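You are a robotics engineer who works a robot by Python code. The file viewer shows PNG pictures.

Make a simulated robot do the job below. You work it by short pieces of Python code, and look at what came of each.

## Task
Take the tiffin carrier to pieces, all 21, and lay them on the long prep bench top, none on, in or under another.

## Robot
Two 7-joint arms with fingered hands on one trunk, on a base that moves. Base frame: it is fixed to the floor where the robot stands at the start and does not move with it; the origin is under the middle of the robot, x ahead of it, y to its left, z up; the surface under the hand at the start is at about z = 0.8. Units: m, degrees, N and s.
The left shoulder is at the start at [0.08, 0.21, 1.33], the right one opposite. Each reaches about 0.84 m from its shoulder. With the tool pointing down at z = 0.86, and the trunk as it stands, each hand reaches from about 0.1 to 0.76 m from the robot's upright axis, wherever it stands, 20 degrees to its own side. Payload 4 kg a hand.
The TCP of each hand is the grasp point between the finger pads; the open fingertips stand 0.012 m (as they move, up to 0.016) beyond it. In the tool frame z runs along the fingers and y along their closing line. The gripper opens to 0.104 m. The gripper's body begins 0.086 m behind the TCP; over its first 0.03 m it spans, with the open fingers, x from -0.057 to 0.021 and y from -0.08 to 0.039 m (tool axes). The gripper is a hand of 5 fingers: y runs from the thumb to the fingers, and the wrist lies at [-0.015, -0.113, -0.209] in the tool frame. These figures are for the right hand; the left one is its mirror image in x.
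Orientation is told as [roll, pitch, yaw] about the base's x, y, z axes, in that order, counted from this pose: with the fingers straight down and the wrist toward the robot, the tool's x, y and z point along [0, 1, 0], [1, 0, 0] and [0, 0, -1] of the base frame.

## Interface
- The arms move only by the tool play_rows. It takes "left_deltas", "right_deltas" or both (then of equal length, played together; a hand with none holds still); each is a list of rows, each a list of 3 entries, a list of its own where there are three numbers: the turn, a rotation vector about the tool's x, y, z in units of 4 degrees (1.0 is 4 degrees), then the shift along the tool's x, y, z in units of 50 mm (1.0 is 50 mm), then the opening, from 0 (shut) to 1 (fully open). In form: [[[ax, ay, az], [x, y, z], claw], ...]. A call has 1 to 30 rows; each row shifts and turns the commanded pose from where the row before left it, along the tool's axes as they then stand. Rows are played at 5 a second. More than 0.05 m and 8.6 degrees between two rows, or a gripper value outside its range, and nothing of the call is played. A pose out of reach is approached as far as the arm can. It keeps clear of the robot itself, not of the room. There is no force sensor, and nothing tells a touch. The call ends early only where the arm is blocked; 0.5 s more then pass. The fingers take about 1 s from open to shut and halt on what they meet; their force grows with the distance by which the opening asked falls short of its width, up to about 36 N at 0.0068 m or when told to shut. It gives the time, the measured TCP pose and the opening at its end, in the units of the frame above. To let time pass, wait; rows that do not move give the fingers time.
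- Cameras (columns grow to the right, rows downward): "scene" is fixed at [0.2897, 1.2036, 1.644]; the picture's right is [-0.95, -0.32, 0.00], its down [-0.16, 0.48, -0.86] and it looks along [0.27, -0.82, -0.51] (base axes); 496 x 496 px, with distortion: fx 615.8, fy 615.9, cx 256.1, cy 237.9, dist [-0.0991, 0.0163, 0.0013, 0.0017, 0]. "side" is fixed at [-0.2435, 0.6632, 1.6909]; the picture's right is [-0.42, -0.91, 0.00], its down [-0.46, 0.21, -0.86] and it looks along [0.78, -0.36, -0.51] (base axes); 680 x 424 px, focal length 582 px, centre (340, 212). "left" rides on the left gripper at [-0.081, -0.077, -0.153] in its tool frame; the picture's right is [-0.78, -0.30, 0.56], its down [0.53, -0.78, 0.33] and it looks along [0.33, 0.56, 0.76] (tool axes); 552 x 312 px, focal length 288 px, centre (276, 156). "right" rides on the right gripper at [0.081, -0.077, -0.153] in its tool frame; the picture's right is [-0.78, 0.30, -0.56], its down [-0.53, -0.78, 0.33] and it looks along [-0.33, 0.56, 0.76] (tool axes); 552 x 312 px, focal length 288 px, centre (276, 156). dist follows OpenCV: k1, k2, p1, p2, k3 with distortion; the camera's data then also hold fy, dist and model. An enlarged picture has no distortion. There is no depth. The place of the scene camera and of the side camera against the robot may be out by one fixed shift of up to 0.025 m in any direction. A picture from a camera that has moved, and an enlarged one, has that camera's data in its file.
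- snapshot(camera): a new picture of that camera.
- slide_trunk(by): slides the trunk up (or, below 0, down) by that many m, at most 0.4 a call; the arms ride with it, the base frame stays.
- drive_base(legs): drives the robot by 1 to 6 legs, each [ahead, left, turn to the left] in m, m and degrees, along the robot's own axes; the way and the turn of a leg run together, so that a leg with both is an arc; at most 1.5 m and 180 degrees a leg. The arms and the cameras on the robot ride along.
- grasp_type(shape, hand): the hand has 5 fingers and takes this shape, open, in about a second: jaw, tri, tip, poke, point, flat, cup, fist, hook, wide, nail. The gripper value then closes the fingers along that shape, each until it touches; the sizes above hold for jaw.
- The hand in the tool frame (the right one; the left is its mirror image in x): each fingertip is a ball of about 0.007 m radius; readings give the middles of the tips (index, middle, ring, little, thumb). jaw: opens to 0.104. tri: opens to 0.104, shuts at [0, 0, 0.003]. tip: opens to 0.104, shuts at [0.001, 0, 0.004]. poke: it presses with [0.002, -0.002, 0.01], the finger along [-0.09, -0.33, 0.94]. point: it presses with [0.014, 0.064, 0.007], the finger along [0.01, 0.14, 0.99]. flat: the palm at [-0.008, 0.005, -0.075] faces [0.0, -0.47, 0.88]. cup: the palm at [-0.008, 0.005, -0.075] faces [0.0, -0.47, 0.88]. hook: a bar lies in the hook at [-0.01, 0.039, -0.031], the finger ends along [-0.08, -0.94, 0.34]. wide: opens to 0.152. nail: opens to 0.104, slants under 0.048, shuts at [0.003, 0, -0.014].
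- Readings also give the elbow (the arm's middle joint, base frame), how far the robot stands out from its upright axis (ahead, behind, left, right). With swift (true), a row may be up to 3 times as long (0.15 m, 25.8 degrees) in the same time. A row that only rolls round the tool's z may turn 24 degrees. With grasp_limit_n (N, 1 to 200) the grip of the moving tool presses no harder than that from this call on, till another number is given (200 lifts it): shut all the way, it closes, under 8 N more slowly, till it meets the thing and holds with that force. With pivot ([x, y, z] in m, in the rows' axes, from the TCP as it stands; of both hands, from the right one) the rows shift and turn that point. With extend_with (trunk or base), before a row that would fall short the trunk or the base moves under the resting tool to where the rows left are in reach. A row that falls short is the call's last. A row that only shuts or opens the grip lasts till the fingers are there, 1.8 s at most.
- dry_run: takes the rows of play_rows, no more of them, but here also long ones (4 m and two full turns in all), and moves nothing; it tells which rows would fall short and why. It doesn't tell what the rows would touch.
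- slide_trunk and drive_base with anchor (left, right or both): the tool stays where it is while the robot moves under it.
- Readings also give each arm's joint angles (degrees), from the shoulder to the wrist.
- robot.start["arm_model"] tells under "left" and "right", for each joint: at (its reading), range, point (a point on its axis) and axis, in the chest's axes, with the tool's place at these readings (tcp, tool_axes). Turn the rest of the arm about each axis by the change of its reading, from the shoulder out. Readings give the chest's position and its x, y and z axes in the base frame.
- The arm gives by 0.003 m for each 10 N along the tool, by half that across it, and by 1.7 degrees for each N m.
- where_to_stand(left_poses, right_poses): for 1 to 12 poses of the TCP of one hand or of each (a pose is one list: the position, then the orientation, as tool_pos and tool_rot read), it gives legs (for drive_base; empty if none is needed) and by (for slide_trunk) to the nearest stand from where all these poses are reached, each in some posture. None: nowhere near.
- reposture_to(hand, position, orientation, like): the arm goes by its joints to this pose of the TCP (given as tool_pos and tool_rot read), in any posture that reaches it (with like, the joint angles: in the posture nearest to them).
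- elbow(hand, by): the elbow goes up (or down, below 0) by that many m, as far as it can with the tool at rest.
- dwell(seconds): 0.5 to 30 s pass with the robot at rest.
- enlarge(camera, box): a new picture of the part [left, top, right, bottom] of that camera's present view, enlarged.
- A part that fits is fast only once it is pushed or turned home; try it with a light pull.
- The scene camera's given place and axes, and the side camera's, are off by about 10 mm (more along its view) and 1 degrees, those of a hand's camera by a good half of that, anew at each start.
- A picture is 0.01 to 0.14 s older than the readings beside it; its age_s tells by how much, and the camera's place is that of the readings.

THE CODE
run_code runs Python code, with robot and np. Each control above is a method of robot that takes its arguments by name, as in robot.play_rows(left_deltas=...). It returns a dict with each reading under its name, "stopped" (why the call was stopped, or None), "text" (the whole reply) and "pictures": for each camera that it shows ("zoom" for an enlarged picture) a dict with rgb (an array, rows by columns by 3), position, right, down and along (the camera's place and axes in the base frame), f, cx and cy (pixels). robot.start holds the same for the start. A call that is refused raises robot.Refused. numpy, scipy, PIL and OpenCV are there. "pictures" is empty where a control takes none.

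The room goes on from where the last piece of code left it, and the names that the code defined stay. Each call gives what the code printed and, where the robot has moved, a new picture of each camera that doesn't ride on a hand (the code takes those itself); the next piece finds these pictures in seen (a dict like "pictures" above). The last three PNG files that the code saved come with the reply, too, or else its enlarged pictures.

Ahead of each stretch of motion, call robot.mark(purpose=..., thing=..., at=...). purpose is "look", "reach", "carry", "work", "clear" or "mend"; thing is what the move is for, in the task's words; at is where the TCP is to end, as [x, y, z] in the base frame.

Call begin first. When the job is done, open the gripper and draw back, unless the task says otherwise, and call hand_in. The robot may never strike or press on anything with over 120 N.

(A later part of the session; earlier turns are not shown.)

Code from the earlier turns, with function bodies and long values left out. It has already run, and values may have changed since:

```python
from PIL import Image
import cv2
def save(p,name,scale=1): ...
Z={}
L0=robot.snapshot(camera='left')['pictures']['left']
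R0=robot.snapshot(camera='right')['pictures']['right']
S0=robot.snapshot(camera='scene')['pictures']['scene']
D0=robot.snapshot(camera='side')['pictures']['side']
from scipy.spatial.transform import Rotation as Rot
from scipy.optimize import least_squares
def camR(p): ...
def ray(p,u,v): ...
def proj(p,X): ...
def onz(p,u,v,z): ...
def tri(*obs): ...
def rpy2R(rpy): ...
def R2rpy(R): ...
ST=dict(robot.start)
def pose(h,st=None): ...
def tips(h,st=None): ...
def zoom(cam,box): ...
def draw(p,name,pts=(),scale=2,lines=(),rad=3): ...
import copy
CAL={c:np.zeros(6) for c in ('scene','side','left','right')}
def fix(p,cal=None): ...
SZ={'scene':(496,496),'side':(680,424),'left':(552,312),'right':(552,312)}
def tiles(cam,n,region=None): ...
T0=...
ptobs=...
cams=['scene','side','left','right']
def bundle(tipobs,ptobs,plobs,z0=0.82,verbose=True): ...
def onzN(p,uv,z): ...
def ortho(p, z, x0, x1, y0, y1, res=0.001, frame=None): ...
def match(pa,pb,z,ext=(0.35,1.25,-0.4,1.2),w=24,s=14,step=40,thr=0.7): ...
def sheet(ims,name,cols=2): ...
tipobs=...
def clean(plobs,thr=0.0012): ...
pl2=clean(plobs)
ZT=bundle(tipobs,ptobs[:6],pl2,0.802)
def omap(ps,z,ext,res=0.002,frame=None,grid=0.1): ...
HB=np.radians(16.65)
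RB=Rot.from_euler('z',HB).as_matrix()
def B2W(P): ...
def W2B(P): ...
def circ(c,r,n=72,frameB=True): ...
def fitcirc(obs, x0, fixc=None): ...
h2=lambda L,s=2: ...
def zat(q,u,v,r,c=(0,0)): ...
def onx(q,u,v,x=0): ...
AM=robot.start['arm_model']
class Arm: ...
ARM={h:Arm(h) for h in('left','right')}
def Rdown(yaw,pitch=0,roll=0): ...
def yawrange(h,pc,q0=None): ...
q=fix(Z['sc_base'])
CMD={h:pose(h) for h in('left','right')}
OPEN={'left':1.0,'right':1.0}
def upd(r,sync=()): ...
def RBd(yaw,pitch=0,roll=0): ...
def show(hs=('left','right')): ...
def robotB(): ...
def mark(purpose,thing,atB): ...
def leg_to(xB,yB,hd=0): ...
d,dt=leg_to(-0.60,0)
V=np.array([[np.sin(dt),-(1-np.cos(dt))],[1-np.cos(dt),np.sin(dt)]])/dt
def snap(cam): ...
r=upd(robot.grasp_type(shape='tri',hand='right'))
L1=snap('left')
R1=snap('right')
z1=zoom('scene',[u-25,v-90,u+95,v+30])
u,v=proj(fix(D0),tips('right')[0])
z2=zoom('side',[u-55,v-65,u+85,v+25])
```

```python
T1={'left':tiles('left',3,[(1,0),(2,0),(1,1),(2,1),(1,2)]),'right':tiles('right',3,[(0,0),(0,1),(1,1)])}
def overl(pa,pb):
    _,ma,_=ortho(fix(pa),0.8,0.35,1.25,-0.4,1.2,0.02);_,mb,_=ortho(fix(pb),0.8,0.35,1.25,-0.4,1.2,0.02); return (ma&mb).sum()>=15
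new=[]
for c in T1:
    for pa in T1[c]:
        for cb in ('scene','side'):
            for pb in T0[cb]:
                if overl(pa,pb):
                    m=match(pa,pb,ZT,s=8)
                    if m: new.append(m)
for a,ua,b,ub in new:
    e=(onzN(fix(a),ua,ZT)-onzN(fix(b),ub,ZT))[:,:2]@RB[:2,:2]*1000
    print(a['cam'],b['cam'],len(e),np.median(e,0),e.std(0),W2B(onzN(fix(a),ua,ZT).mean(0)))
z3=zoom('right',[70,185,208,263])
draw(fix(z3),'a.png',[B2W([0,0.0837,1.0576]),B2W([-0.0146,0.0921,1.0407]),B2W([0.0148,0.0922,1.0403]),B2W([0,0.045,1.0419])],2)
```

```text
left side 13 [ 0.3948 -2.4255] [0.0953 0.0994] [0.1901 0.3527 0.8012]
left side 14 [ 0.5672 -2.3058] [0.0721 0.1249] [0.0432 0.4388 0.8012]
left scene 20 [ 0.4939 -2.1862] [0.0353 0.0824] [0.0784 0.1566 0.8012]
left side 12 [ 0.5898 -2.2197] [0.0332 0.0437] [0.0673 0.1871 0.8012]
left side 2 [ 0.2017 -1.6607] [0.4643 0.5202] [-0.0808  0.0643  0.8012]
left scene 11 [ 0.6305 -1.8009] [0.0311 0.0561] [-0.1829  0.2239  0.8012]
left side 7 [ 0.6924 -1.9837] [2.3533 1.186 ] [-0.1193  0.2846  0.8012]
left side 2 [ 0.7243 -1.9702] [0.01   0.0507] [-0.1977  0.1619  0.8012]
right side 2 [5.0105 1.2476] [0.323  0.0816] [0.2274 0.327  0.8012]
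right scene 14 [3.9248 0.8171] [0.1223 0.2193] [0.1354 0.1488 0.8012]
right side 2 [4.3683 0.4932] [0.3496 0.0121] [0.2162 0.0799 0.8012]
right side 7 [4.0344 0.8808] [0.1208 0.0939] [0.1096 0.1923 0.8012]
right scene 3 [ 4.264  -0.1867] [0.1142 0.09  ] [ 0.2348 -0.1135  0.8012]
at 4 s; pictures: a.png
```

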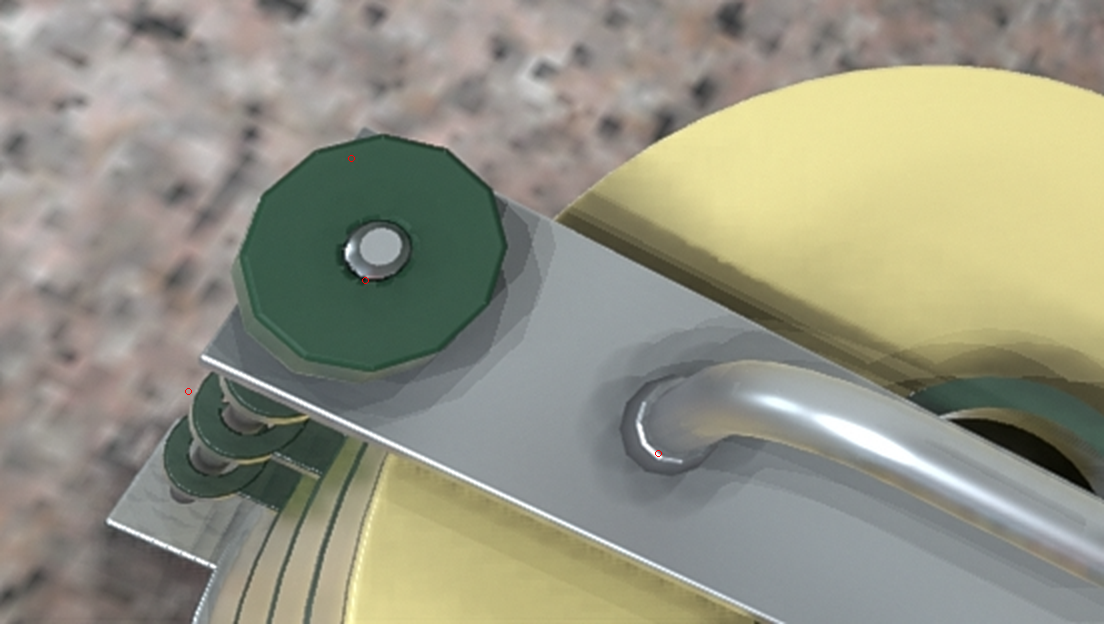

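```python
# tag every observation with the hand state it belongs to
for c in ('left','right'):
    for p in T0[c]: p['st']=c+'0'
    for p in T1[c]: p['st']=c+'1'
Z['L_f']['st']='left0';Z['R_f']['st']='right0';z3['st']='right1'
STP={'left0':pose('left',robot.start)[0],'right0':pose('right',robot.start)[0],'left1':pose('left')[0],'right1':pose('right')[0]}
TO=[(p,X,uv,s) for (p,X,uv),s in zip(tipobs,['right0']*2+['left0']*3+['right0']*3+['left0']*4+['left0']*3+['right0']*3)]
TO+=[(z1,tips('right')[4],(786/2,737/2),'right1'),(z1,tips('right')[0],(227/2,745/2),'right1'),
(z2,tips('right')[4],(878/2,769/2),'right1'),(z2,tips('right')[0],(542/2,617/2),'right1'),(z2,tips('right')[1],(608/2,599/2),'right1')]
PO=[list(o) for o in ptobs[:6]]
PO[0].append((z3,381/2,246/2)); PO[2].append((z3,203/2,358/2))
PL=pl2+clean([m for m in new],0.0015)+[m for m in new if m[0]['cam']=='right']
def bundle2(TO,PO,PL,sp=0.0008,sr=0.12):
    sts=sorted(STP)
    def res(x):
        cal={c:x[6*i:6*i+6] for i,c in enumerate(cams)}; sh=x[24:27]; zt=x[27]; r=[]
        sc={s:(Rot.from_rotvec(x[28+6*i:31+6*i]).as_matrix(),x[31+6*i:34+6*i]) for i,s in enumerate(sts)}
        mv=lambda s,X: STP[s]+sc[s][0]@(X-STP[s])+sc[s][1]
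        cache={}
        def F(p):
            if id(p) not in cache:
                q=fix(p,cal[p['cam']])
                if 'st' in p:
                    q['position']=mv(p['st'],q['position'])
                    for k in('right','down','along'): q[k]=sc[p['st']][0]@q[k]
                cache[id(p)]=q
            return cache[id(p)]
        for p,X,(u,v),s in TO:
            X=mv(s,X);o,d=ray(F(p),u,v); e=(X-o)-d*((X-o)@d); r+=list(e/0.0007)
        Xs=[]
        for ob in PO:
            obs=[(F(p),u,v) for p,u,v in ob]; X,_=tri(*obs);Xs.append(X)
            for q,u,v in obs:
                o,d=ray(q,u,v); e=(X-o)-d*((X-o)@d); r+=list(e/0.0004)
        for (pa,ua,pb,ub) in PL:
            A=onzN(F(pa),ua,zt);B=onzN(F(pb),ub,zt); r+=list(((A-B)[:,:2]/0.0005).ravel()/np.sqrt(max(1,len(A)/6)))
        for c in cams:
            if c in('scene','side'):
                R=camR(S0 if c=='scene' else D0)
                r+=list(cal[c][:3]/np.radians(0.7))+list((cal[c][3:]-R@sh)/np.array([0.007,0.007,0.014]))
            else: r+=list(cal[c][:3]/np.radians(0.4))+list(cal[c][3:]/np.array([0.004,0.004,0.008]))
        r+=list(sh/0.014)
        for i in range(len(sts)): r+=list(x[28+6*i:31+6*i]/np.radians(sr))+list(x[31+6*i:34+6*i]/sp)
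        res.Xs=Xs
        return np.array(r)
    x0=np.concatenate([CAL[c] for c in cams]+[[0,0,-0.014],[ZT],np.zeros(6*len(sts))])
    s=least_squares(res,x0,loss='soft_l1',x_scale=0.01,max_nfev=25)
    for i,c in enumerate(cams):
        CAL[c]=s.x[6*i:6*i+6]; print(c,np.degrees(CAL[c][:3]),CAL[c][3:])
    for i,k in enumerate(sts): print(k,np.degrees(s.x[28+6*i:31+6*i])@RB,s.x[31+6*i:34+6*i]@RB*1000)
    print('shift',s.x[24:27],'zt',s.x[27],'rms',np.sqrt(np.mean(s.fun**2)))
    res(s.x)
    return s.x[27],res.Xs
ZT,Xs=bundle2(TO,PO,PL)
print(W2B(np.array(Xs)))
```

```text
scene [ 0.4821 -0.1322  0.4512] [ 0.0014  0.0152 -0.0004]
side [ 0.0713 -0.1384  0.0065] [0.0021 0.0138 0.0159]
left [-0.1742 -0.1491  0.267 ] [0.0053 0.0029 0.0104]
right [-0.4106 -0.2482 -0.0787] [0.0026 0.0038 0.0124]
left0 [-0.0578  0.0101 -0.0402] [ 0.6844 -0.024  -0.1326]
left1 [ 0.0491 -0.0338  0.0457] [-0.0766  0.6197  0.3928]
right0 [ 0.0202 -0.1541 -0.0279] [ 0.3875 -0.1917  0.0998]
right1 [-0.0404  0.0543  0.0369] [-1.2598 -0.4502 -0.3084]
shift [-0.0014  0.0003 -0.0146] zt 0.8005994727717137 rms 0.3023831883412744
[[ 0.0018  0.0829  1.0574]
 [ 0.0012 -0.0848  1.0573]
 [-0.013   0.0914  1.0405]
 [ 0.0161  0.0914  1.0399]
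 [-0.0132 -0.0937  1.0404]
 [ 0.0024  0.0813  0.8039]]
at 4 s; pictures: none, as the robot has not moved
```

```python
CB=B2W([0.0015,-0.001,0]); 
from scipy.spatial.transform import Slerp
def WP(p,R=None,o=None,v=0.045,blend=0.05,w=8.0):
    # waypoint in B frame; R world rotation (or yaw in B), o opening, v max m per row on the leg to it
    if R is not None and np.isscalar(R): R=RBd(R)
    return dict(p=B2W(p) if p is not None else None,R=R,o=o,v=v,b=blend,w=w)
def plan(h,wps,acc=0.018,start=None):
    p0,R0_=start[:2] if start else CMD[h]; o0=start[2] if start else OPEN[h]
    P=[p0];Rs=[R0_];O=[o0];V=[None];Bl=[0];Wm=[None]
    for w in wps:
        P.append(w['p'] if w['p'] is not None else P[-1]);Rs.append(w['R'] if w['R'] is not None else Rs[-1]);O.append(w['o'] if w['o'] is not None else O[-1]);V.append(w['v']);Bl.append(w['b']);Wm.append(w['w'])
    n=len(P)-1;Bl[-1]=0
    L=[np.linalg.norm(P[i+1]-P[i]) for i in range(n)]
    RV=[Rot.from_matrix(Rs[i].T@Rs[i+1]).as_rotvec() for i in range(n)]
    # each leg has a progress 0..1; neighbouring legs overlap at blended corners
    fr=[[0,0] for _ in range(n)]
    for i in range(1,n):
        if Bl[i]>0 and L[i-1]>1e-5 and L[i]>1e-5: fr[i-1][1]=min(0.5 if i>1 else 0.9,Bl[i]/L[i-1]); fr[i][0]=min(0.5 if i<n-1 else 0.9,Bl[i]/L[i])
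    S=[]
    for i in range(n):
        for t in np.linspace(fr[i][0],1-fr[i][1],60):
            s=np.zeros(n);s[:i]=1;s[i]=t;S.append((s,V[i+1],Wm[i+1]))
        if i<n-1 and fr[i][1]>0:
            for t in np.linspace(0,1,40):
                s=np.zeros(n);s[:i]=1;s[i]=1-fr[i][1]*(1-t)**2;s[i+1]=fr[i+1][0]*t*t;S.append((s,V[i+1]*(1-t)+V[i+2]*t,min(Wm[i+1],Wm[i+2])))
    def at(s):
        p=P[0]+sum(s[i]*(P[i+1]-P[i]) for i in range(n));R=Rs[0]
        for i in range(n):
            if s[i]>0: R=R@Rot.from_rotvec(RV[i]*s[i]).as_matrix()
        return p,R,O[0]+sum(s[i]*(O[i+1]-O[i]) for i in range(n))
    Q=[at(s) for s,_,_ in S]
    dl=np.array([np.linalg.norm(Q[i+1][0]-Q[i][0]) for i in range(len(Q)-1)])
    da=np.array([np.degrees(Rot.from_matrix(Q[i][1].T@Q[i+1][1]).magnitude()) for i in range(len(Q)-1)])
    do=np.array([abs(Q[i+1][2]-Q[i][2]) for i in range(len(Q)-1)])
    v=np.array([S[i+1][1] for i in range(len(dl))],float)
    v[0]=min(v[0],0.012);v[-1]=min(v[-1],0.008)
    for i in range(1,len(v)): v[i]=min(v[i],np.sqrt(v[i-1]**2+2*acc*dl[i]))
    for i in range(len(v)-2,-1,-1): v[i]=min(v[i],np.sqrt(v[i+1]**2+2*acc*dl[i]))
    dt=np.maximum(np.maximum(dl/v,da/np.array([S[i+1][2] for i in range(len(dl))])),do/0.2)+1e-9
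    T=np.r_[0,np.cumsum(dt)];N=max(1,int(np.ceil(T[-1]-1e-3)))
    SS=np.array([s for s,_,_ in S])
    return [at(np.array([np.interp(T[-1]*k/N,T,SS[:,j]) for j in range(n)])) for k in range(1,N+1)]
def torows(h,seq,start=None):
    p,R=start or CMD[h];rows=[]
    for p2,R2,o in seq:
        rv=np.degrees(Rot.from_matrix(R.T@R2).as_rotvec())/4; sh=R.T@(p2-p)/0.05
        rv[np.abs(rv)<1e-7]=0; sh[np.abs(sh)<1e-7]=0
        rows.append([[float(a) for a in rv],[float(a) for a in sh],float(np.clip(o,0,1))]);p,R=p2,R2
    return rows
def play(seqs,dry=False,quiet=False,**kw):
    N=max(len(s) for s in seqs.values())
    seqs={h:list(s)+[s[-1]]*(N-len(s)) for h,s in seqs.items()}
    if dry:
        st={h:CMD[h] for h in seqs}
        k=max(1,int(np.ceil(N/30)))
        r=robot.dry_run(**{h+'_deltas':torows(h,s[::-1][::k][::-1]) for h,s in seqs.items()}); print(N,'rows;',r['text']); return r
    nc=int(np.ceil(N/30)); per=int(np.ceil(N/nc))
    for a in range(0,N,per):
        r=upd(robot.play_rows(**{h+'_deltas':torows(h,s[a:a+per]) for h,s in seqs.items()},**kw))
        for h,s in seqs.items():
            e=s[a:a+per][-1]; CMD[h]=(e[0],e[1]);OPEN[h]=float(np.clip(e[2],0,1))
        bad=[h for h in seqs if np.linalg.norm(pose(h)[0]-CMD[h][0])>0.012]
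        if r.get('stopped') or bad:
            print(r['text']); show(seqs.keys()); raise RuntimeError('stopped or off')
    if not quiet: print(N,'rows, t',ST['time_s']); show(seqs.keys())
    return r
def go(h,*wps,dry=False,**kw): return play({h:plan(h,wps)},dry=dry,**kw)
def hold(h,o=None,n=1): return [(CMD[h][0],CMD[h][1],OPEN[h] if o is None else o)]*n
NR=np.array([0,-0.0838]);NL=np.array([0,0.0838])
go('right',WP([*NR,1.108],-55,0.36),dry=True)
mark('reach','right nut of the tiffin carrier',[*NR,1.108])
r=go('right',WP([*NR,1.108],-55,0.36))
print(r['text']); print(r['pictures'].keys())
```

```text
8 rows; every row is in reach
right fingertips at the last pose, as now bent (base frame): [[0.889, 0.258, 1.107], [0.879, 0.244, 1.106], [0.817, 0.271, 1.163], [0.809, 0.265, 1.166], [0.792, 0.324, 1.108]]
8 rows, t 5.8
right B [-0.     -0.0844  1.1077] rpy [  0.1   0.  -55. ] w 0.0378 err mm [-0.  -0.6 -0.3] deg [ 0.1 -0.1 -0. ] q [-6.2, 62.7, -38.7, 63.3, -3.3, -114.5, 81.7]
time_s: 5.8
left_tool_pos: [0.4304, 0.6702, 1.2318]
left_tool_rot: [-0.2, 0.2, 16.7]
left_grip_width: 0.1035
left_shape: jaw
left_fingertips: [[-0.006, 0.058, 0.0028], [0.0109, 0.0591, 0.0045], [0.029, 0.0597, -0.0002], [0.0438, 0.0568, -0.0192], [-0.0004, -0.0584, 0.0019]]
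left_joint angles: [-84.8, -66.2, 141.6, 120.3, 82.4, -109.0, 8.7]
left_elbow: [0.1436, 0.6636, 1.1966]
right_tool_pos: [0.8397, 0.2881, 1.1077]
right_tool_rot: [0.1, 0.0, -38.4]
right_grip_width: 0.0378
right_shape: tri
right_fingertips: [[0.0068, 0.0235, 0.0029], [-0.0091, 0.0248, 0.0024], [-0.0245, -0.0072, -0.0559], [-0.0363, -0.0073, -0.0611], [0.0017, -0.0228, 0.0013]]
right_joint angles: [-6.2, 62.7, -38.7, 63.3, -3.3, -114.5, 81.7]
right_elbow: [0.6202, 0.1081, 1.1813]
right joints allow a turn about the tool's z of: [50.0, -180.0]
trunk travel left (down, up): [-0.705, 0.135]
robot x, y, heading: [0.2337, 0.1957, 16.9]
stands out: [0.648, 0.27, 0.542, 0.279]
chest position: [0.2402, 0.1965, 1.332]
chest axes: [[0.9579, 0.287, -0.0023], [-0.287, 0.9579, -0.0013], [0.0018, 0.0019, 1.0]]
dict_keys([])
at 6 s; pictures: scene, side
```

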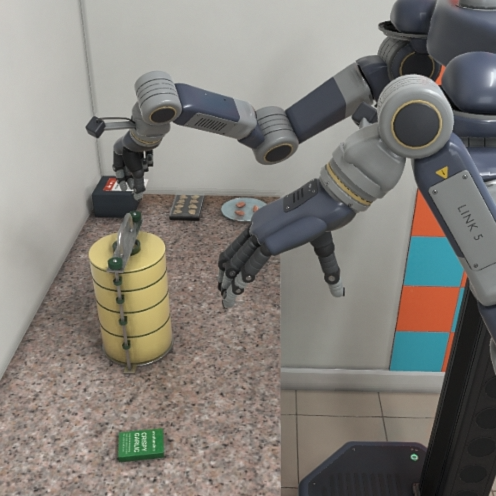

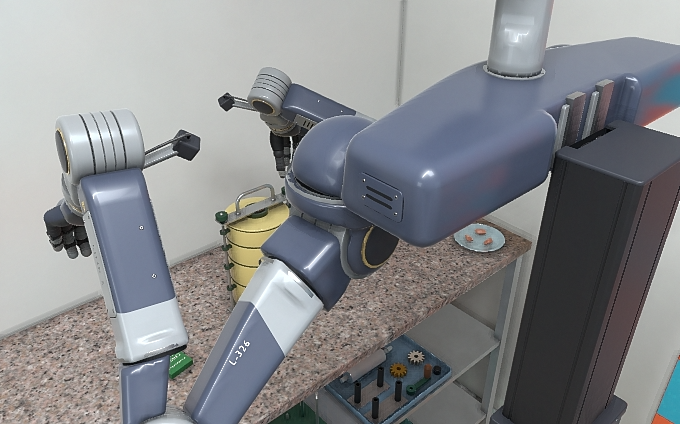

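```python
REF={'scene':S0,'side':D0}
def zat3(cam,PB,size=0.12):
    # enlarged picture about a point (B frame), 'size' m wide
    p=REF[cam] if cam in REF else snap(cam)
    q=fix(p);X=B2W(PB);u,v=proj(q,X);dist=(X-q['position'])@q['along'];W,H=SZ[cam]
    w=max(size*q['f']/dist,W/8);w=min(w,W);h=w*H/W
    l=np.clip(u-w/2,0,W-w);t=np.clip(v-h/2,0,H-h)
    return zoom(cam,[l,t,l+w,t+h])
a=zat3('scene',[*NR,1.12],0.16);b=zat3('side',[*NR,1.12],0.25);c=snap('right');d=zat3('right',[*NR,1.08],0.16)
pts=list(tips('right'))+[B2W([*NR,1.0573])]
draw(fix(a),'a.png',pts,2);draw(fix(b),'b.png',pts,2);sheet([draw(fix(c),None,pts,1.6),draw(fix(d),None,pts,1.6)],'c.png')
```

```text
at 6 s; pictures: a.png, b.png, c.png
```

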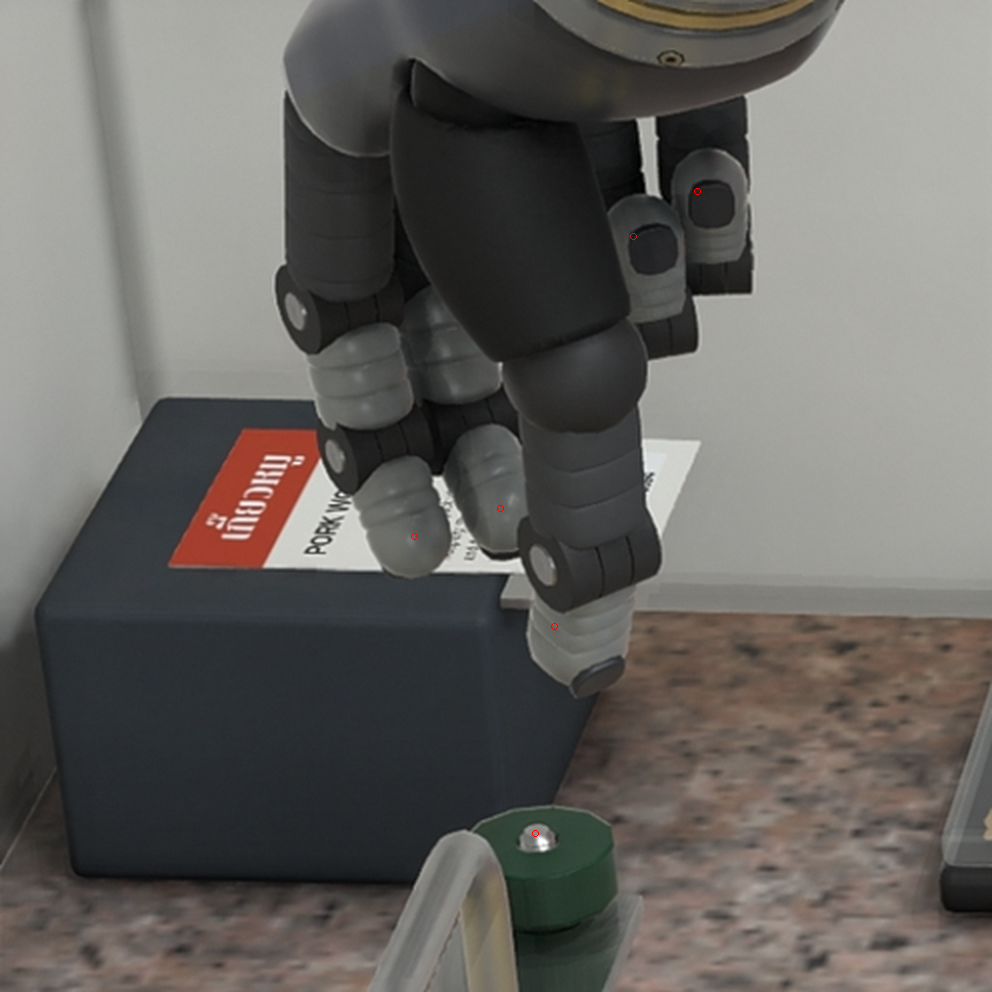

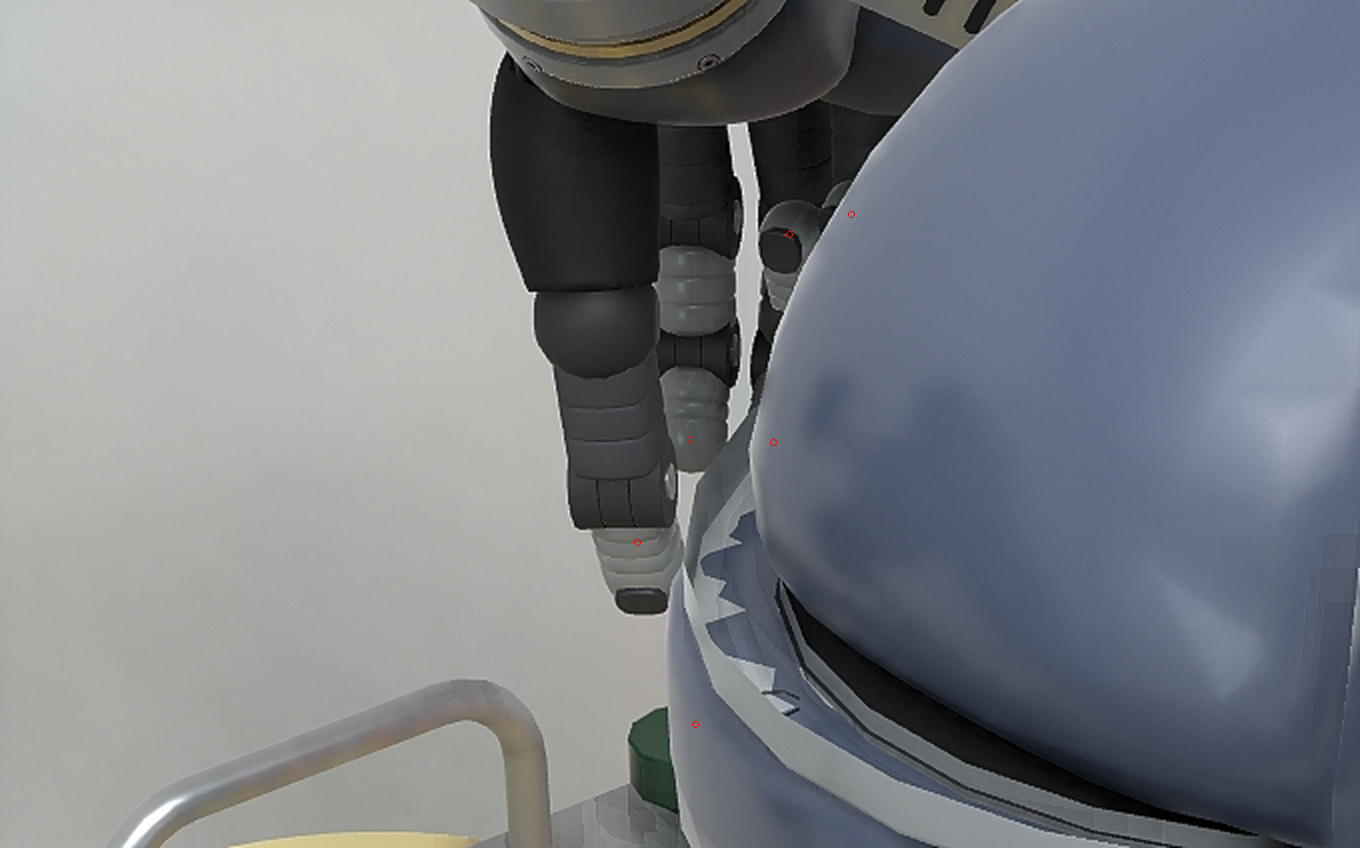

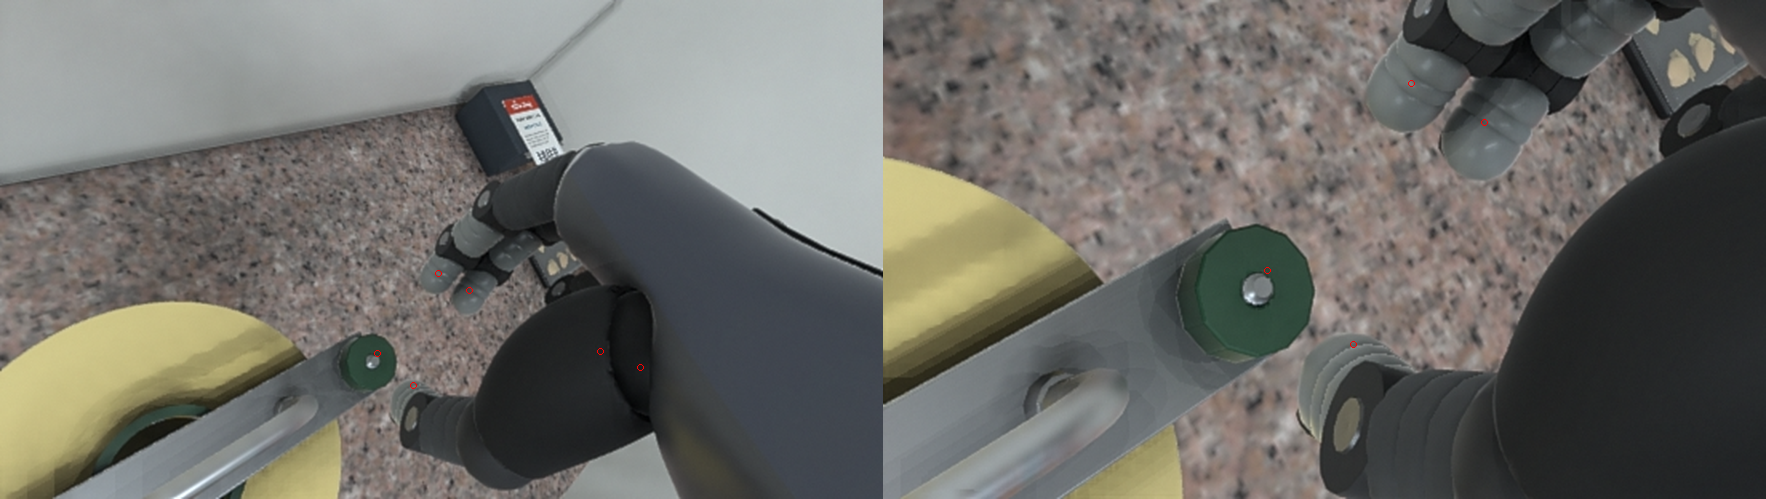

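```python
def addview(h,name,region):
    T=tiles(h,3,region); STP[name]=pose(h)[0]; new=[]
    for pa in T:
        pa['st']=name
        for cb in ('scene','side'):
            for pb in T0[cb]:
                if overl(pa,pb):
                    m=match(pa,pb,ZT,s=14,step=30)
                    if m: new.append(m)
    out=[]
    for a,ua,b,ub in new:
        e=(onzN(fix(a),ua,ZT)-onzN(fix(b),ub,ZT))[:,:2]@RB[:2,:2]*1000
        k=np.linalg.norm(e-np.median(e,0),axis=1)<1.5
        print(a['cam'],b['cam'],len(e),k.sum(),np.median(e,0),e.std(0),W2B(onzN(fix(a),ua,ZT).mean(0)))
        if k.sum()>=3: out.append((a,ua[k],b,ub[k]))
    return out
n2=addview('right','right2',[(0,1),(1,1),(1,0),(0,2),(1,2)])
d['st']='right2'
print('nut by hand cam',W2B(onz(fix(d),(1259-883)/1.6,288/1.6,1.0573)))
print('IP thumb',(tri((fix(a),540/2,566/2),(fix(d),(1348-883)/1.6,425/1.6))[0]-pose('right')[0])@pose('right')[1])
print('index DIP',(tri((fix(a),333/2,457/2),(fix(c),443/1.6,245/1.6))[0]-pose('right')[0])@pose('right')[1])
print('index PIP',(tri((fix(a),294/2,310/2),(fix(c),484/1.6,202/1.6))[0]-pose('right')[0])@pose('right')[1])
```

```text
right scene 8 8 [-2.8072  3.105 ] [0.0602 0.0775] [ 0.1706 -0.1196  0.8006]
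right scene 11 11 [-3.2554  4.18  ] [0.1666 0.203 ] [ 0.2141 -0.4205  0.8006]
right scene 5 5 [-2.7024  3.8063] [0.1485 0.1355] [-0.0552 -0.4584  0.8006]
right side 4 4 [-2.815   3.1933] [0.0767 0.2377] [ 0.0461 -0.235   0.8006]
right scene 4 4 [-2.6676  3.4858] [0.0405 0.1675] [-0.0904 -0.2725  0.8006]
nut by hand cam [-0.0019 -0.0804  1.0573]
IP thumb [ 0.0092 -0.0394 -0.0188]
index DIP [ 0.0186  0.0229 -0.0154]
index PIP [ 0.0206  0.0288 -0.0401]
at 6 s; pictures: 070_zoom.png, 071_zoom.png, 072_zoom.png
```

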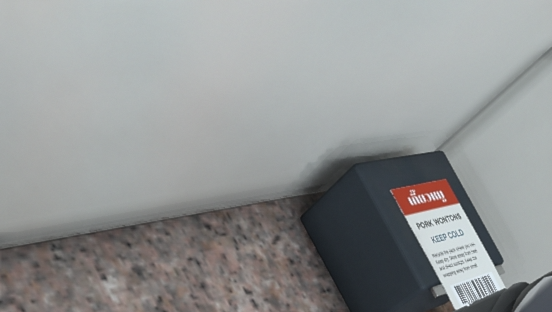

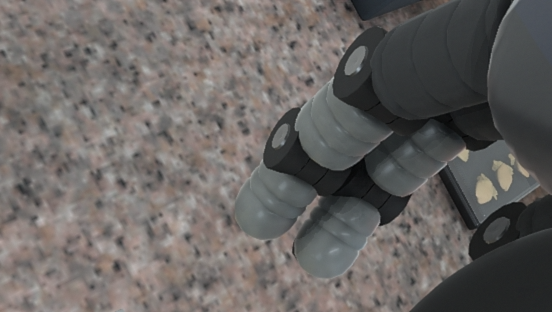

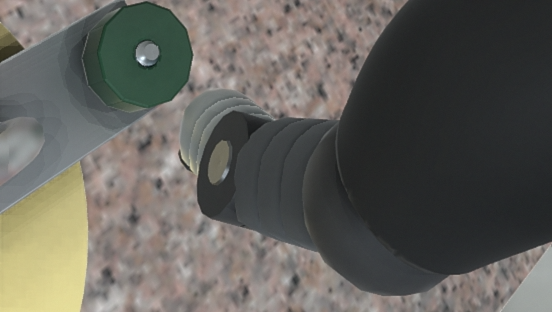

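```python
for p,(tp,tR) in [(R0,pose('right',robot.start)),(R1,(STP['right1'],rpy2R([-0.2,0.1,16.8]))),(c,pose('right')),(d,pose('right'))]:
    print((np.array(p['position'])-tp)@tR, np.array(p['along'])@tR,np.array(p['right'])@tR,p['f'])
PL2=PL+n2
PO2=[list(o) for o in PO]; PO2[1]+= [(d,(1259-883)/1.6,288/1.6),(a,538/2,834/2)]
TO2=TO+[(a,tips('right')[0],(409/2,537/2),'right2'),(b,tips('right')[0],(695/2,440/2),'right2'),(d,tips('right')[0],((1405-883)/1.6,92/1.6),'right2'),(d,tips('right')[1],((1480-883)/1.6,140/1.6),'right2')]
CALold=copy.deepcopy(CAL)
ZT,Xs=bundle2(TO2,PO2,PL2)
print(W2B(np.array(Xs)))
```

```text
[ 0.0824 -0.0765 -0.1534] [-0.3315  0.5568  0.7616] [-0.7772  0.2962 -0.555 ] 288.2
[ 0.0836 -0.0747 -0.1533] [-0.3339  0.5562  0.761 ] [-0.7785  0.2924 -0.5552] 288.2
[ 0.0825 -0.0792 -0.1527] [-0.3356  0.5559  0.7605] [-0.776   0.2944 -0.5578] 288.2
[ 0.0825 -0.0792 -0.1527] [-0.3356  0.5559  0.7605] [-0.776   0.2944 -0.5578] 675.5
scene [ 0.4815 -0.0995  0.4875] [0.0022 0.0151 0.0008]
side [ 0.082  -0.1029  0.0352] [0.0026 0.0136 0.0169]
left [-0.1317 -0.1373  0.2952] [0.0054 0.0027 0.0105]
right [-0.4657 -0.2034 -0.0377] [0.0033 0.0034 0.0125]
left0 [-0.0575  0.0054 -0.0309] [ 0.7075 -0.0574 -0.0693]
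left1 [ 0.0492 -0.027   0.0455] [-0.4233  0.516   0.4873]
right0 [ 0.0332 -0.0767 -0.031 ] [0.1974 0.6055 0.1875]
right1 [-0.046   0.1659  0.0288] [-1.9491  0.1141 -0.3008]
right2 [-0.1109 -0.1011  0.0288] [ 0.8586 -1.1655 -0.2233]
shift [-0.0017 -0.0003 -0.0146] zt 0.8014063985033449 rms 0.3602435936700836
[[-0.0002  0.0843  1.0576]
 [-0.001  -0.0826  1.0577]
 [-0.015   0.0928  1.0408]
 [ 0.0139  0.093   1.0403]
 [-0.0152 -0.0919  1.0407]
 [ 0.0001  0.0829  0.8047]]
at 6 s; pictures: none, as the robot has not moved
```

```python
def orth(M): U,_,V=np.linalg.svd(np.array(M,float)); return U@V
MOUNT={'right':(np.array([0.081,-0.077,-0.153]),orth([[-0.777,0.295,-0.556],[-0.534,-0.777,0.332],[-0.334,0.556,0.761]])),
       'left':(np.array([-0.081,-0.077,-0.153]),orth([[-0.777,-0.295,0.556],[0.534,-0.777,0.332],[0.334,0.556,0.761]]))}
def remount(p,tp,tR):
    t,M=MOUNT[p['cam']]; p['position']=tp+tR@t; p['right'],p['down'],p['along']=M@tR.T; return p
STPOSE={'left0':pose('left',robot.start),'right0':pose('right',robot.start),'right1':(np.array([0.8223,0.3868,1.1974]),rpy2R([-0.2,0.1,16.8])),'left1':(np.array([0.4309,0.6719,1.2317]),rpy2R([-0.2,0.2,16.7])),'right2':pose('right')}
print(STP['right1'],STP['left1'])
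allp={}
for t in TO2: allp[id(t[0])]=t[0]
for o in PO2:
    for t in o: allp[id(t[0])]=t[0]
for t in PL2: allp[id(t[0])]=t[0];allp[id(t[2])]=t[2]
L1['st']='left1';R1['st']='right1';L0['st']='left0';R0['st']='right0';c['st']='right2'
for p in list(allp.values())+[L1,R1,L0,R0,c]:
    if p['cam'] in MOUNT: remount(p,*STPOSE[p['st']])
ZT,Xs=bundle2(TO2,PO2,PL2,sp=0.0006,sr=0.1)
print(W2B(np.array(Xs)))
def zoom(cam,box):
    p=robot.enlarge(camera=cam,box=[float(b) for b in box])['pictures']['zoom']; p['cam']=cam
    return remount(p,*pose(cam)) if cam in MOUNT else p
def snap(cam):
    p=robot.snapshot(camera=cam)['pictures'][cam]; p['cam']=cam
    return remount(p,*pose(cam)) if cam in MOUNT else p
print('nut by hand cam',W2B(onz(fix(d),(1259-883)/1.6,288/1.6,1.0575)))
```

```text
[0.8225 0.3856 1.1988] [0.4302 0.67   1.2321]
scene [ 0.4819 -0.1441  0.434 ] [ 0.0011  0.0157 -0.0033]
side [ 0.0638 -0.19    0.0017] [0.0006 0.0142 0.0131]
left [-0.1354 -0.2059  0.1756] [0.0032 0.0032 0.01  ]
right [-0.5541 -0.3014 -0.1934] [0.0017 0.0024 0.0116]
left0 [0.0225 0.0212 0.0228] [ 0.5678  1.1374 -0.052 ]
left1 [-0.0233 -0.0574 -0.0269] [-0.3731 -0.4707  0.2188]
right0 [ 0.0967 -0.0405  0.0685] [ 0.1022 -0.0133  0.1417]
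right1 [-0.0059 -0.0487 -0.0936] [-0.31    0.0372 -0.0936]
right2 [-0.0267  0.0569  0.0156] [ 0.1524 -0.1513 -0.1898]
shift [-0.0019  0.002  -0.0141] zt 0.7997121222161427 rms 0.31536498958535797
[[ 0.0005  0.0848  1.0573]
 [ 0.0002 -0.0834  1.057 ]
 [-0.0142  0.0933  1.0404]
 [ 0.0153  0.0932  1.0397]
 [-0.0141 -0.0924  1.0401]
 [ 0.0016  0.0829  0.803 ]]
nut by hand cam [ 0.0004 -0.0829  1.0575]
at 6 s; pictures: none, as the robot has not moved
```

```python
CB=B2W([0.0004,0.0007,0]); ZT=0.80; NR=np.array([0,-0.084]);NL=np.array([0,0.084])
mark('reach','right nut of the tiffin carrier',[*NR,1.053])
go('right',WP([*NR,1.053],-60,0.36,v=0.02))
r=play({'right':hold('right',0.0)},grasp_limit_n=15)
print(ST['right_fingertips'])
def nutlook(h,N,name='a.png'):
    a=zat3('scene',[*N,1.058],0.10);d=zat3(h,[*N,1.055],0.10)
    pts=[B2W([*N,1.0573])]
    sheet([draw(fix(a),None,pts,1.4),draw(fix(d),None,pts,2)],name); return a,d
a,d=nutlook('right',NR)
```

```text
4 rows, t 7.7
right B [-0.0012 -0.0845  1.0548] rpy [  0.   0. -60.] w 0.0366 err mm [-1.2 -0.5  1.8] deg [-0.  -0.  -0.1] q [-7.9, 58.3, -38.1, 58.5, -5.6, -110.4, 88.4]
1 rows, t 9.0
right B [-0.0011 -0.0844  1.0544] rpy [  0.   0. -60.] w 0.0191 err mm [-1.1 -0.4  1.4] deg [-0.  -0.  -0.1] q [-7.9, 58.3, -38.2, 58.4, -5.5, -110.4, 88.5]
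[[0.009, 0.0155, 0.0038], [-0.0084, 0.0149, 0.0027], [-0.0247, -0.0072, -0.0563], [-0.0355, -0.0086, -0.0628], [-0.0006, -0.0177, 0.0027]]
at 9 s; pictures: scene, side
```

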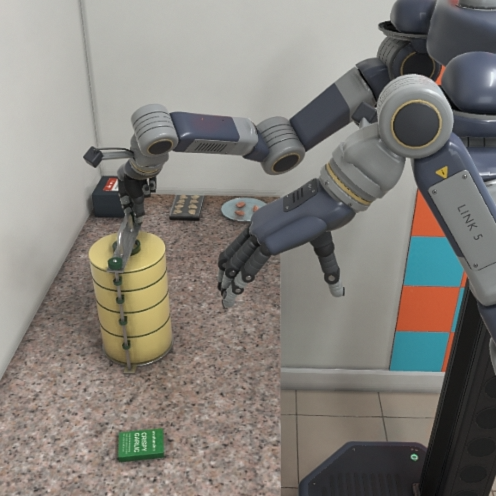

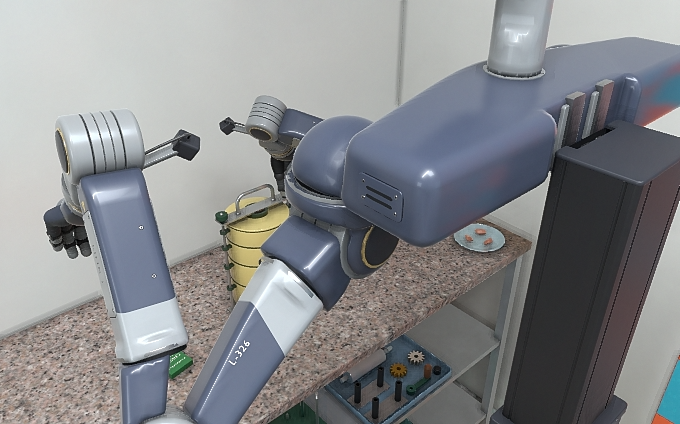

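View /workdir/runs/start0/a.png

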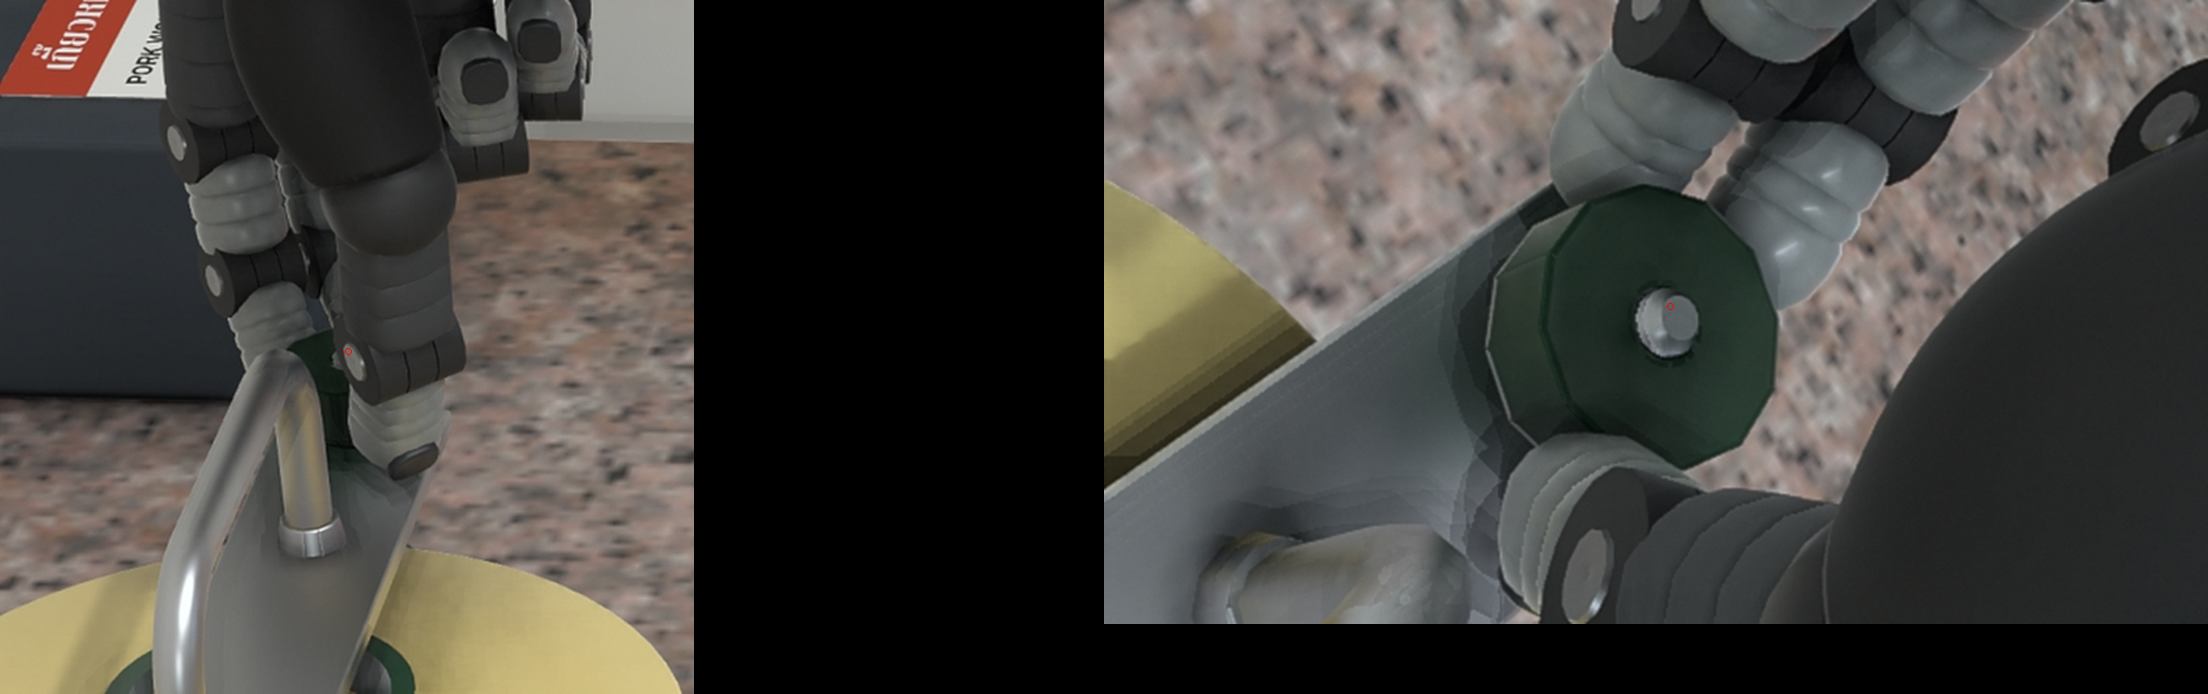

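```python
def sheet(ims,name,cols=2):
    rows=[ims[i:i+cols] for i in range(0,len(ims),cols)]
    W=max(sum(i.width for i in r) for r in rows);H=sum(max(i.height for i in r) for r in rows)
    im=Image.new('RGB',(W,H));y=0
    for r in rows:
        x=0
        for i in r: im.paste(i,(x,y));x+=i.width
        y+=max(i.height for i in r)
    s=min(1,1900/max(W,H))
    if s<1: im=im.resize((int(W*s),int(H*s)),Image.LANCZOS)
    im.save(name)
mark('work','right nut of the tiffin carrier',[*NR,1.053])
r=go('right',WP([*NR,1.0532],48,0.0,w=8.4))
print(ST['right_fingertips'])
a,d=nutlook('right',NR)
```

```text
13 rows, t 12.0
right B [ 0.0004 -0.0858  1.0555] rpy [-0.2 -0.1 47.7] w 0.0169 err mm [ 0.4 -1.8  2.3] deg [-0.1 -0.2 -0.3] q [20.3, 53.2, -43.5, 72.7, 50.2, -77.3, -21.8]
[[0.0077, 0.0147, 0.0043], [-0.009, 0.013, 0.0031], [-0.0246, -0.0041, -0.0656], [-0.0361, -0.0052, -0.0711], [-0.0021, -0.0156, 0.0015]]
at 12 s; pictures: scene, side, a.png
```

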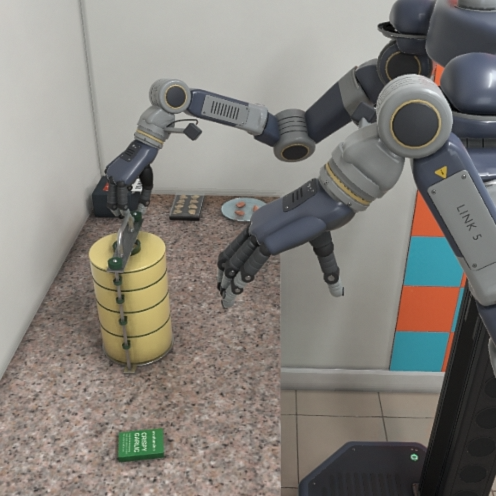

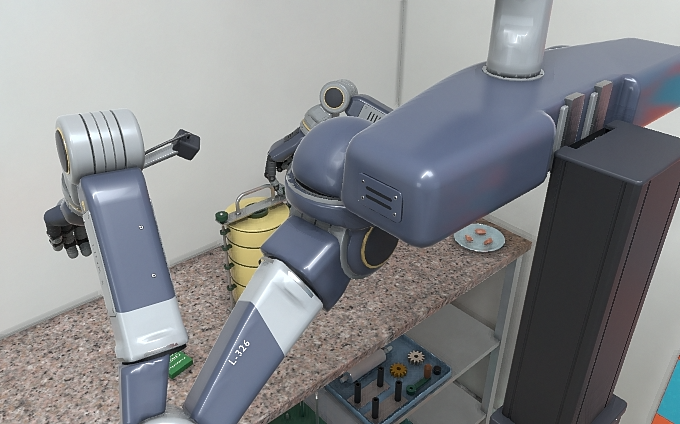

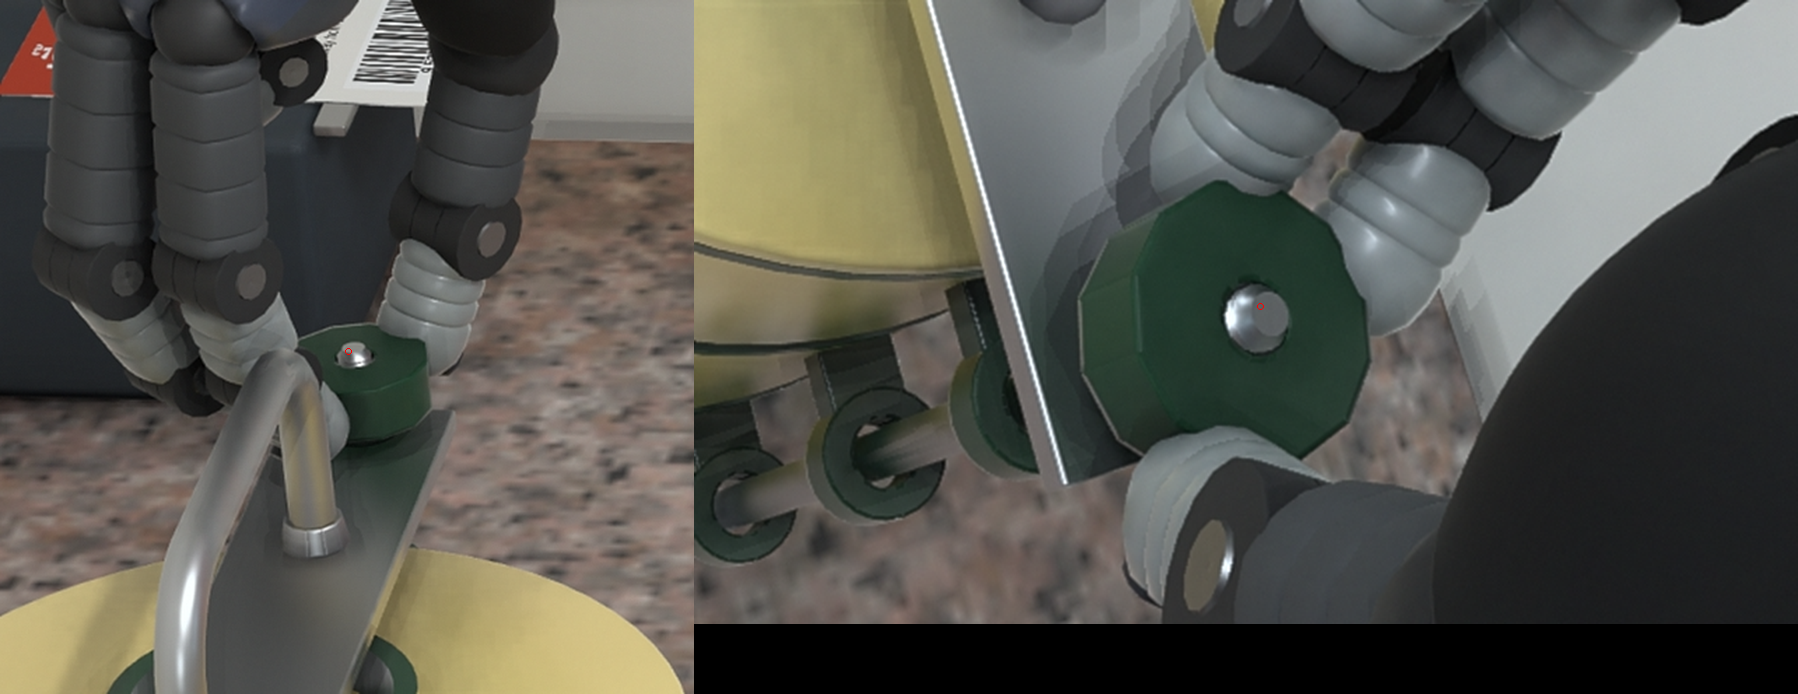

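```python
def warp_to(p,ref):
    # same camera centre: resample picture p into ref's pixel grid
    H,W=ref['rgb'].shape[:2]; s=p['f']/ref['f']
    M=np.array([[s,0,p['cx']-s*ref['cx']+0.5*s-0.5],[0,s,p['cy']-s*ref['cy']+0.5*s-0.5]])
    q=dict(ref); q['rgb']=cv2.warpAffine(p['rgb'].astype(np.uint8),M,(W,H),flags=cv2.INTER_CUBIC|cv2.WARP_INVERSE_MAP); return q
def crop(p,PB,size,out=600):
    q=fix(p);X=B2W(PB);u,v=proj(q,X);dist=(X-q['position'])@q['along'];w=size*q['f']/dist;s=out/w
    ref=dict(q);ref['f']=q['f']*s;ref['cx']=(q['cx']-u)*s+out/2;ref['cy']=(q['cy']-v)*s+out/2;ref['rgb']=np.zeros((out,out,3))
    return warp_to(q,ref)
ln=[circ([*NR,1.0555],0.0132),circ([*NR,1.0435],0.0132)]
sheet([draw(crop(p,[*NR,1.05],0.05),None,[B2W([*NR,1.0573])],1,ln) for p in (Z['sc_top'],a,d)],'a.png',3)
```

```text
at 12 s; pictures: a.png
```

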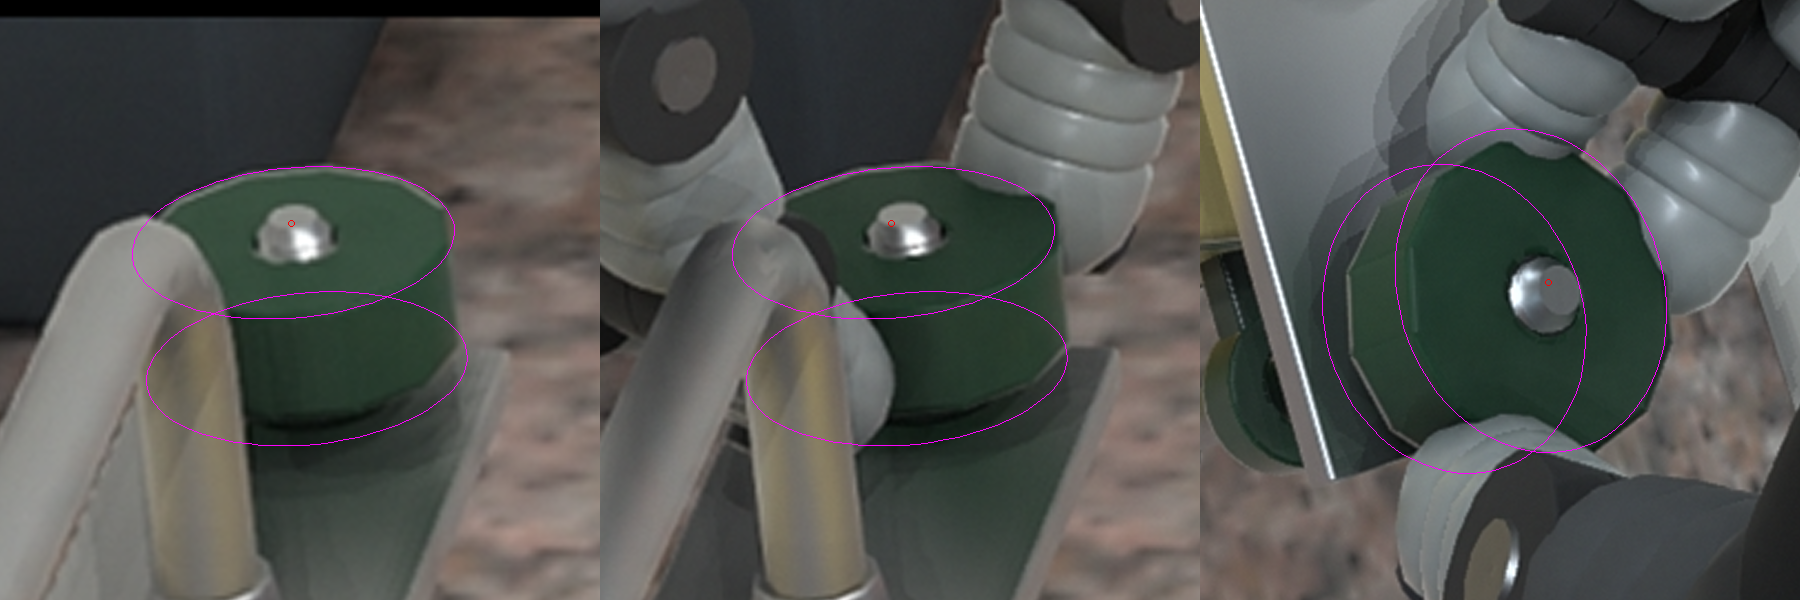

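```python
def ontool(p,u,v,h,x):
    tp,tR=pose(h);o,dd=ray(fix(p),u,v);o=(o-tp)@tR;dd=dd@tR;return o+dd*(x-o[0])/dd[0]
print('index PIP',ontool(a,251/1.4,280/1.4,'right',0.02),'middle PIP',ontool(a,124/1.4,275/1.4,'right',0.001),'middle DIP',ontool(a,205/1.4,395/1.4,'right',0.0),'thumb IP',ontool(a,490/1.4,238/1.4,'right',0.008))
e=zat3('side',[0,-0.065,1.07],0.12); f=zat3('right',[0,-0.06,1.07],0.14)
print('index DIP',ontool(d,(1248-694)/2,8/2,'right',0.018))
sheet([draw(fix(e),None,[],1.4),draw(fix(f),None,[],1.7)],'a.png')
```

```text
index PIP [ 0.02    0.0312 -0.0344] middle PIP [ 0.001   0.0439 -0.0329] middle DIP [ 0.      0.0302 -0.0039] thumb IP [ 0.008  -0.0265 -0.0167]
index DIP [ 0.018   0.0193 -0.0135]
at 12 s; pictures: a.png
```

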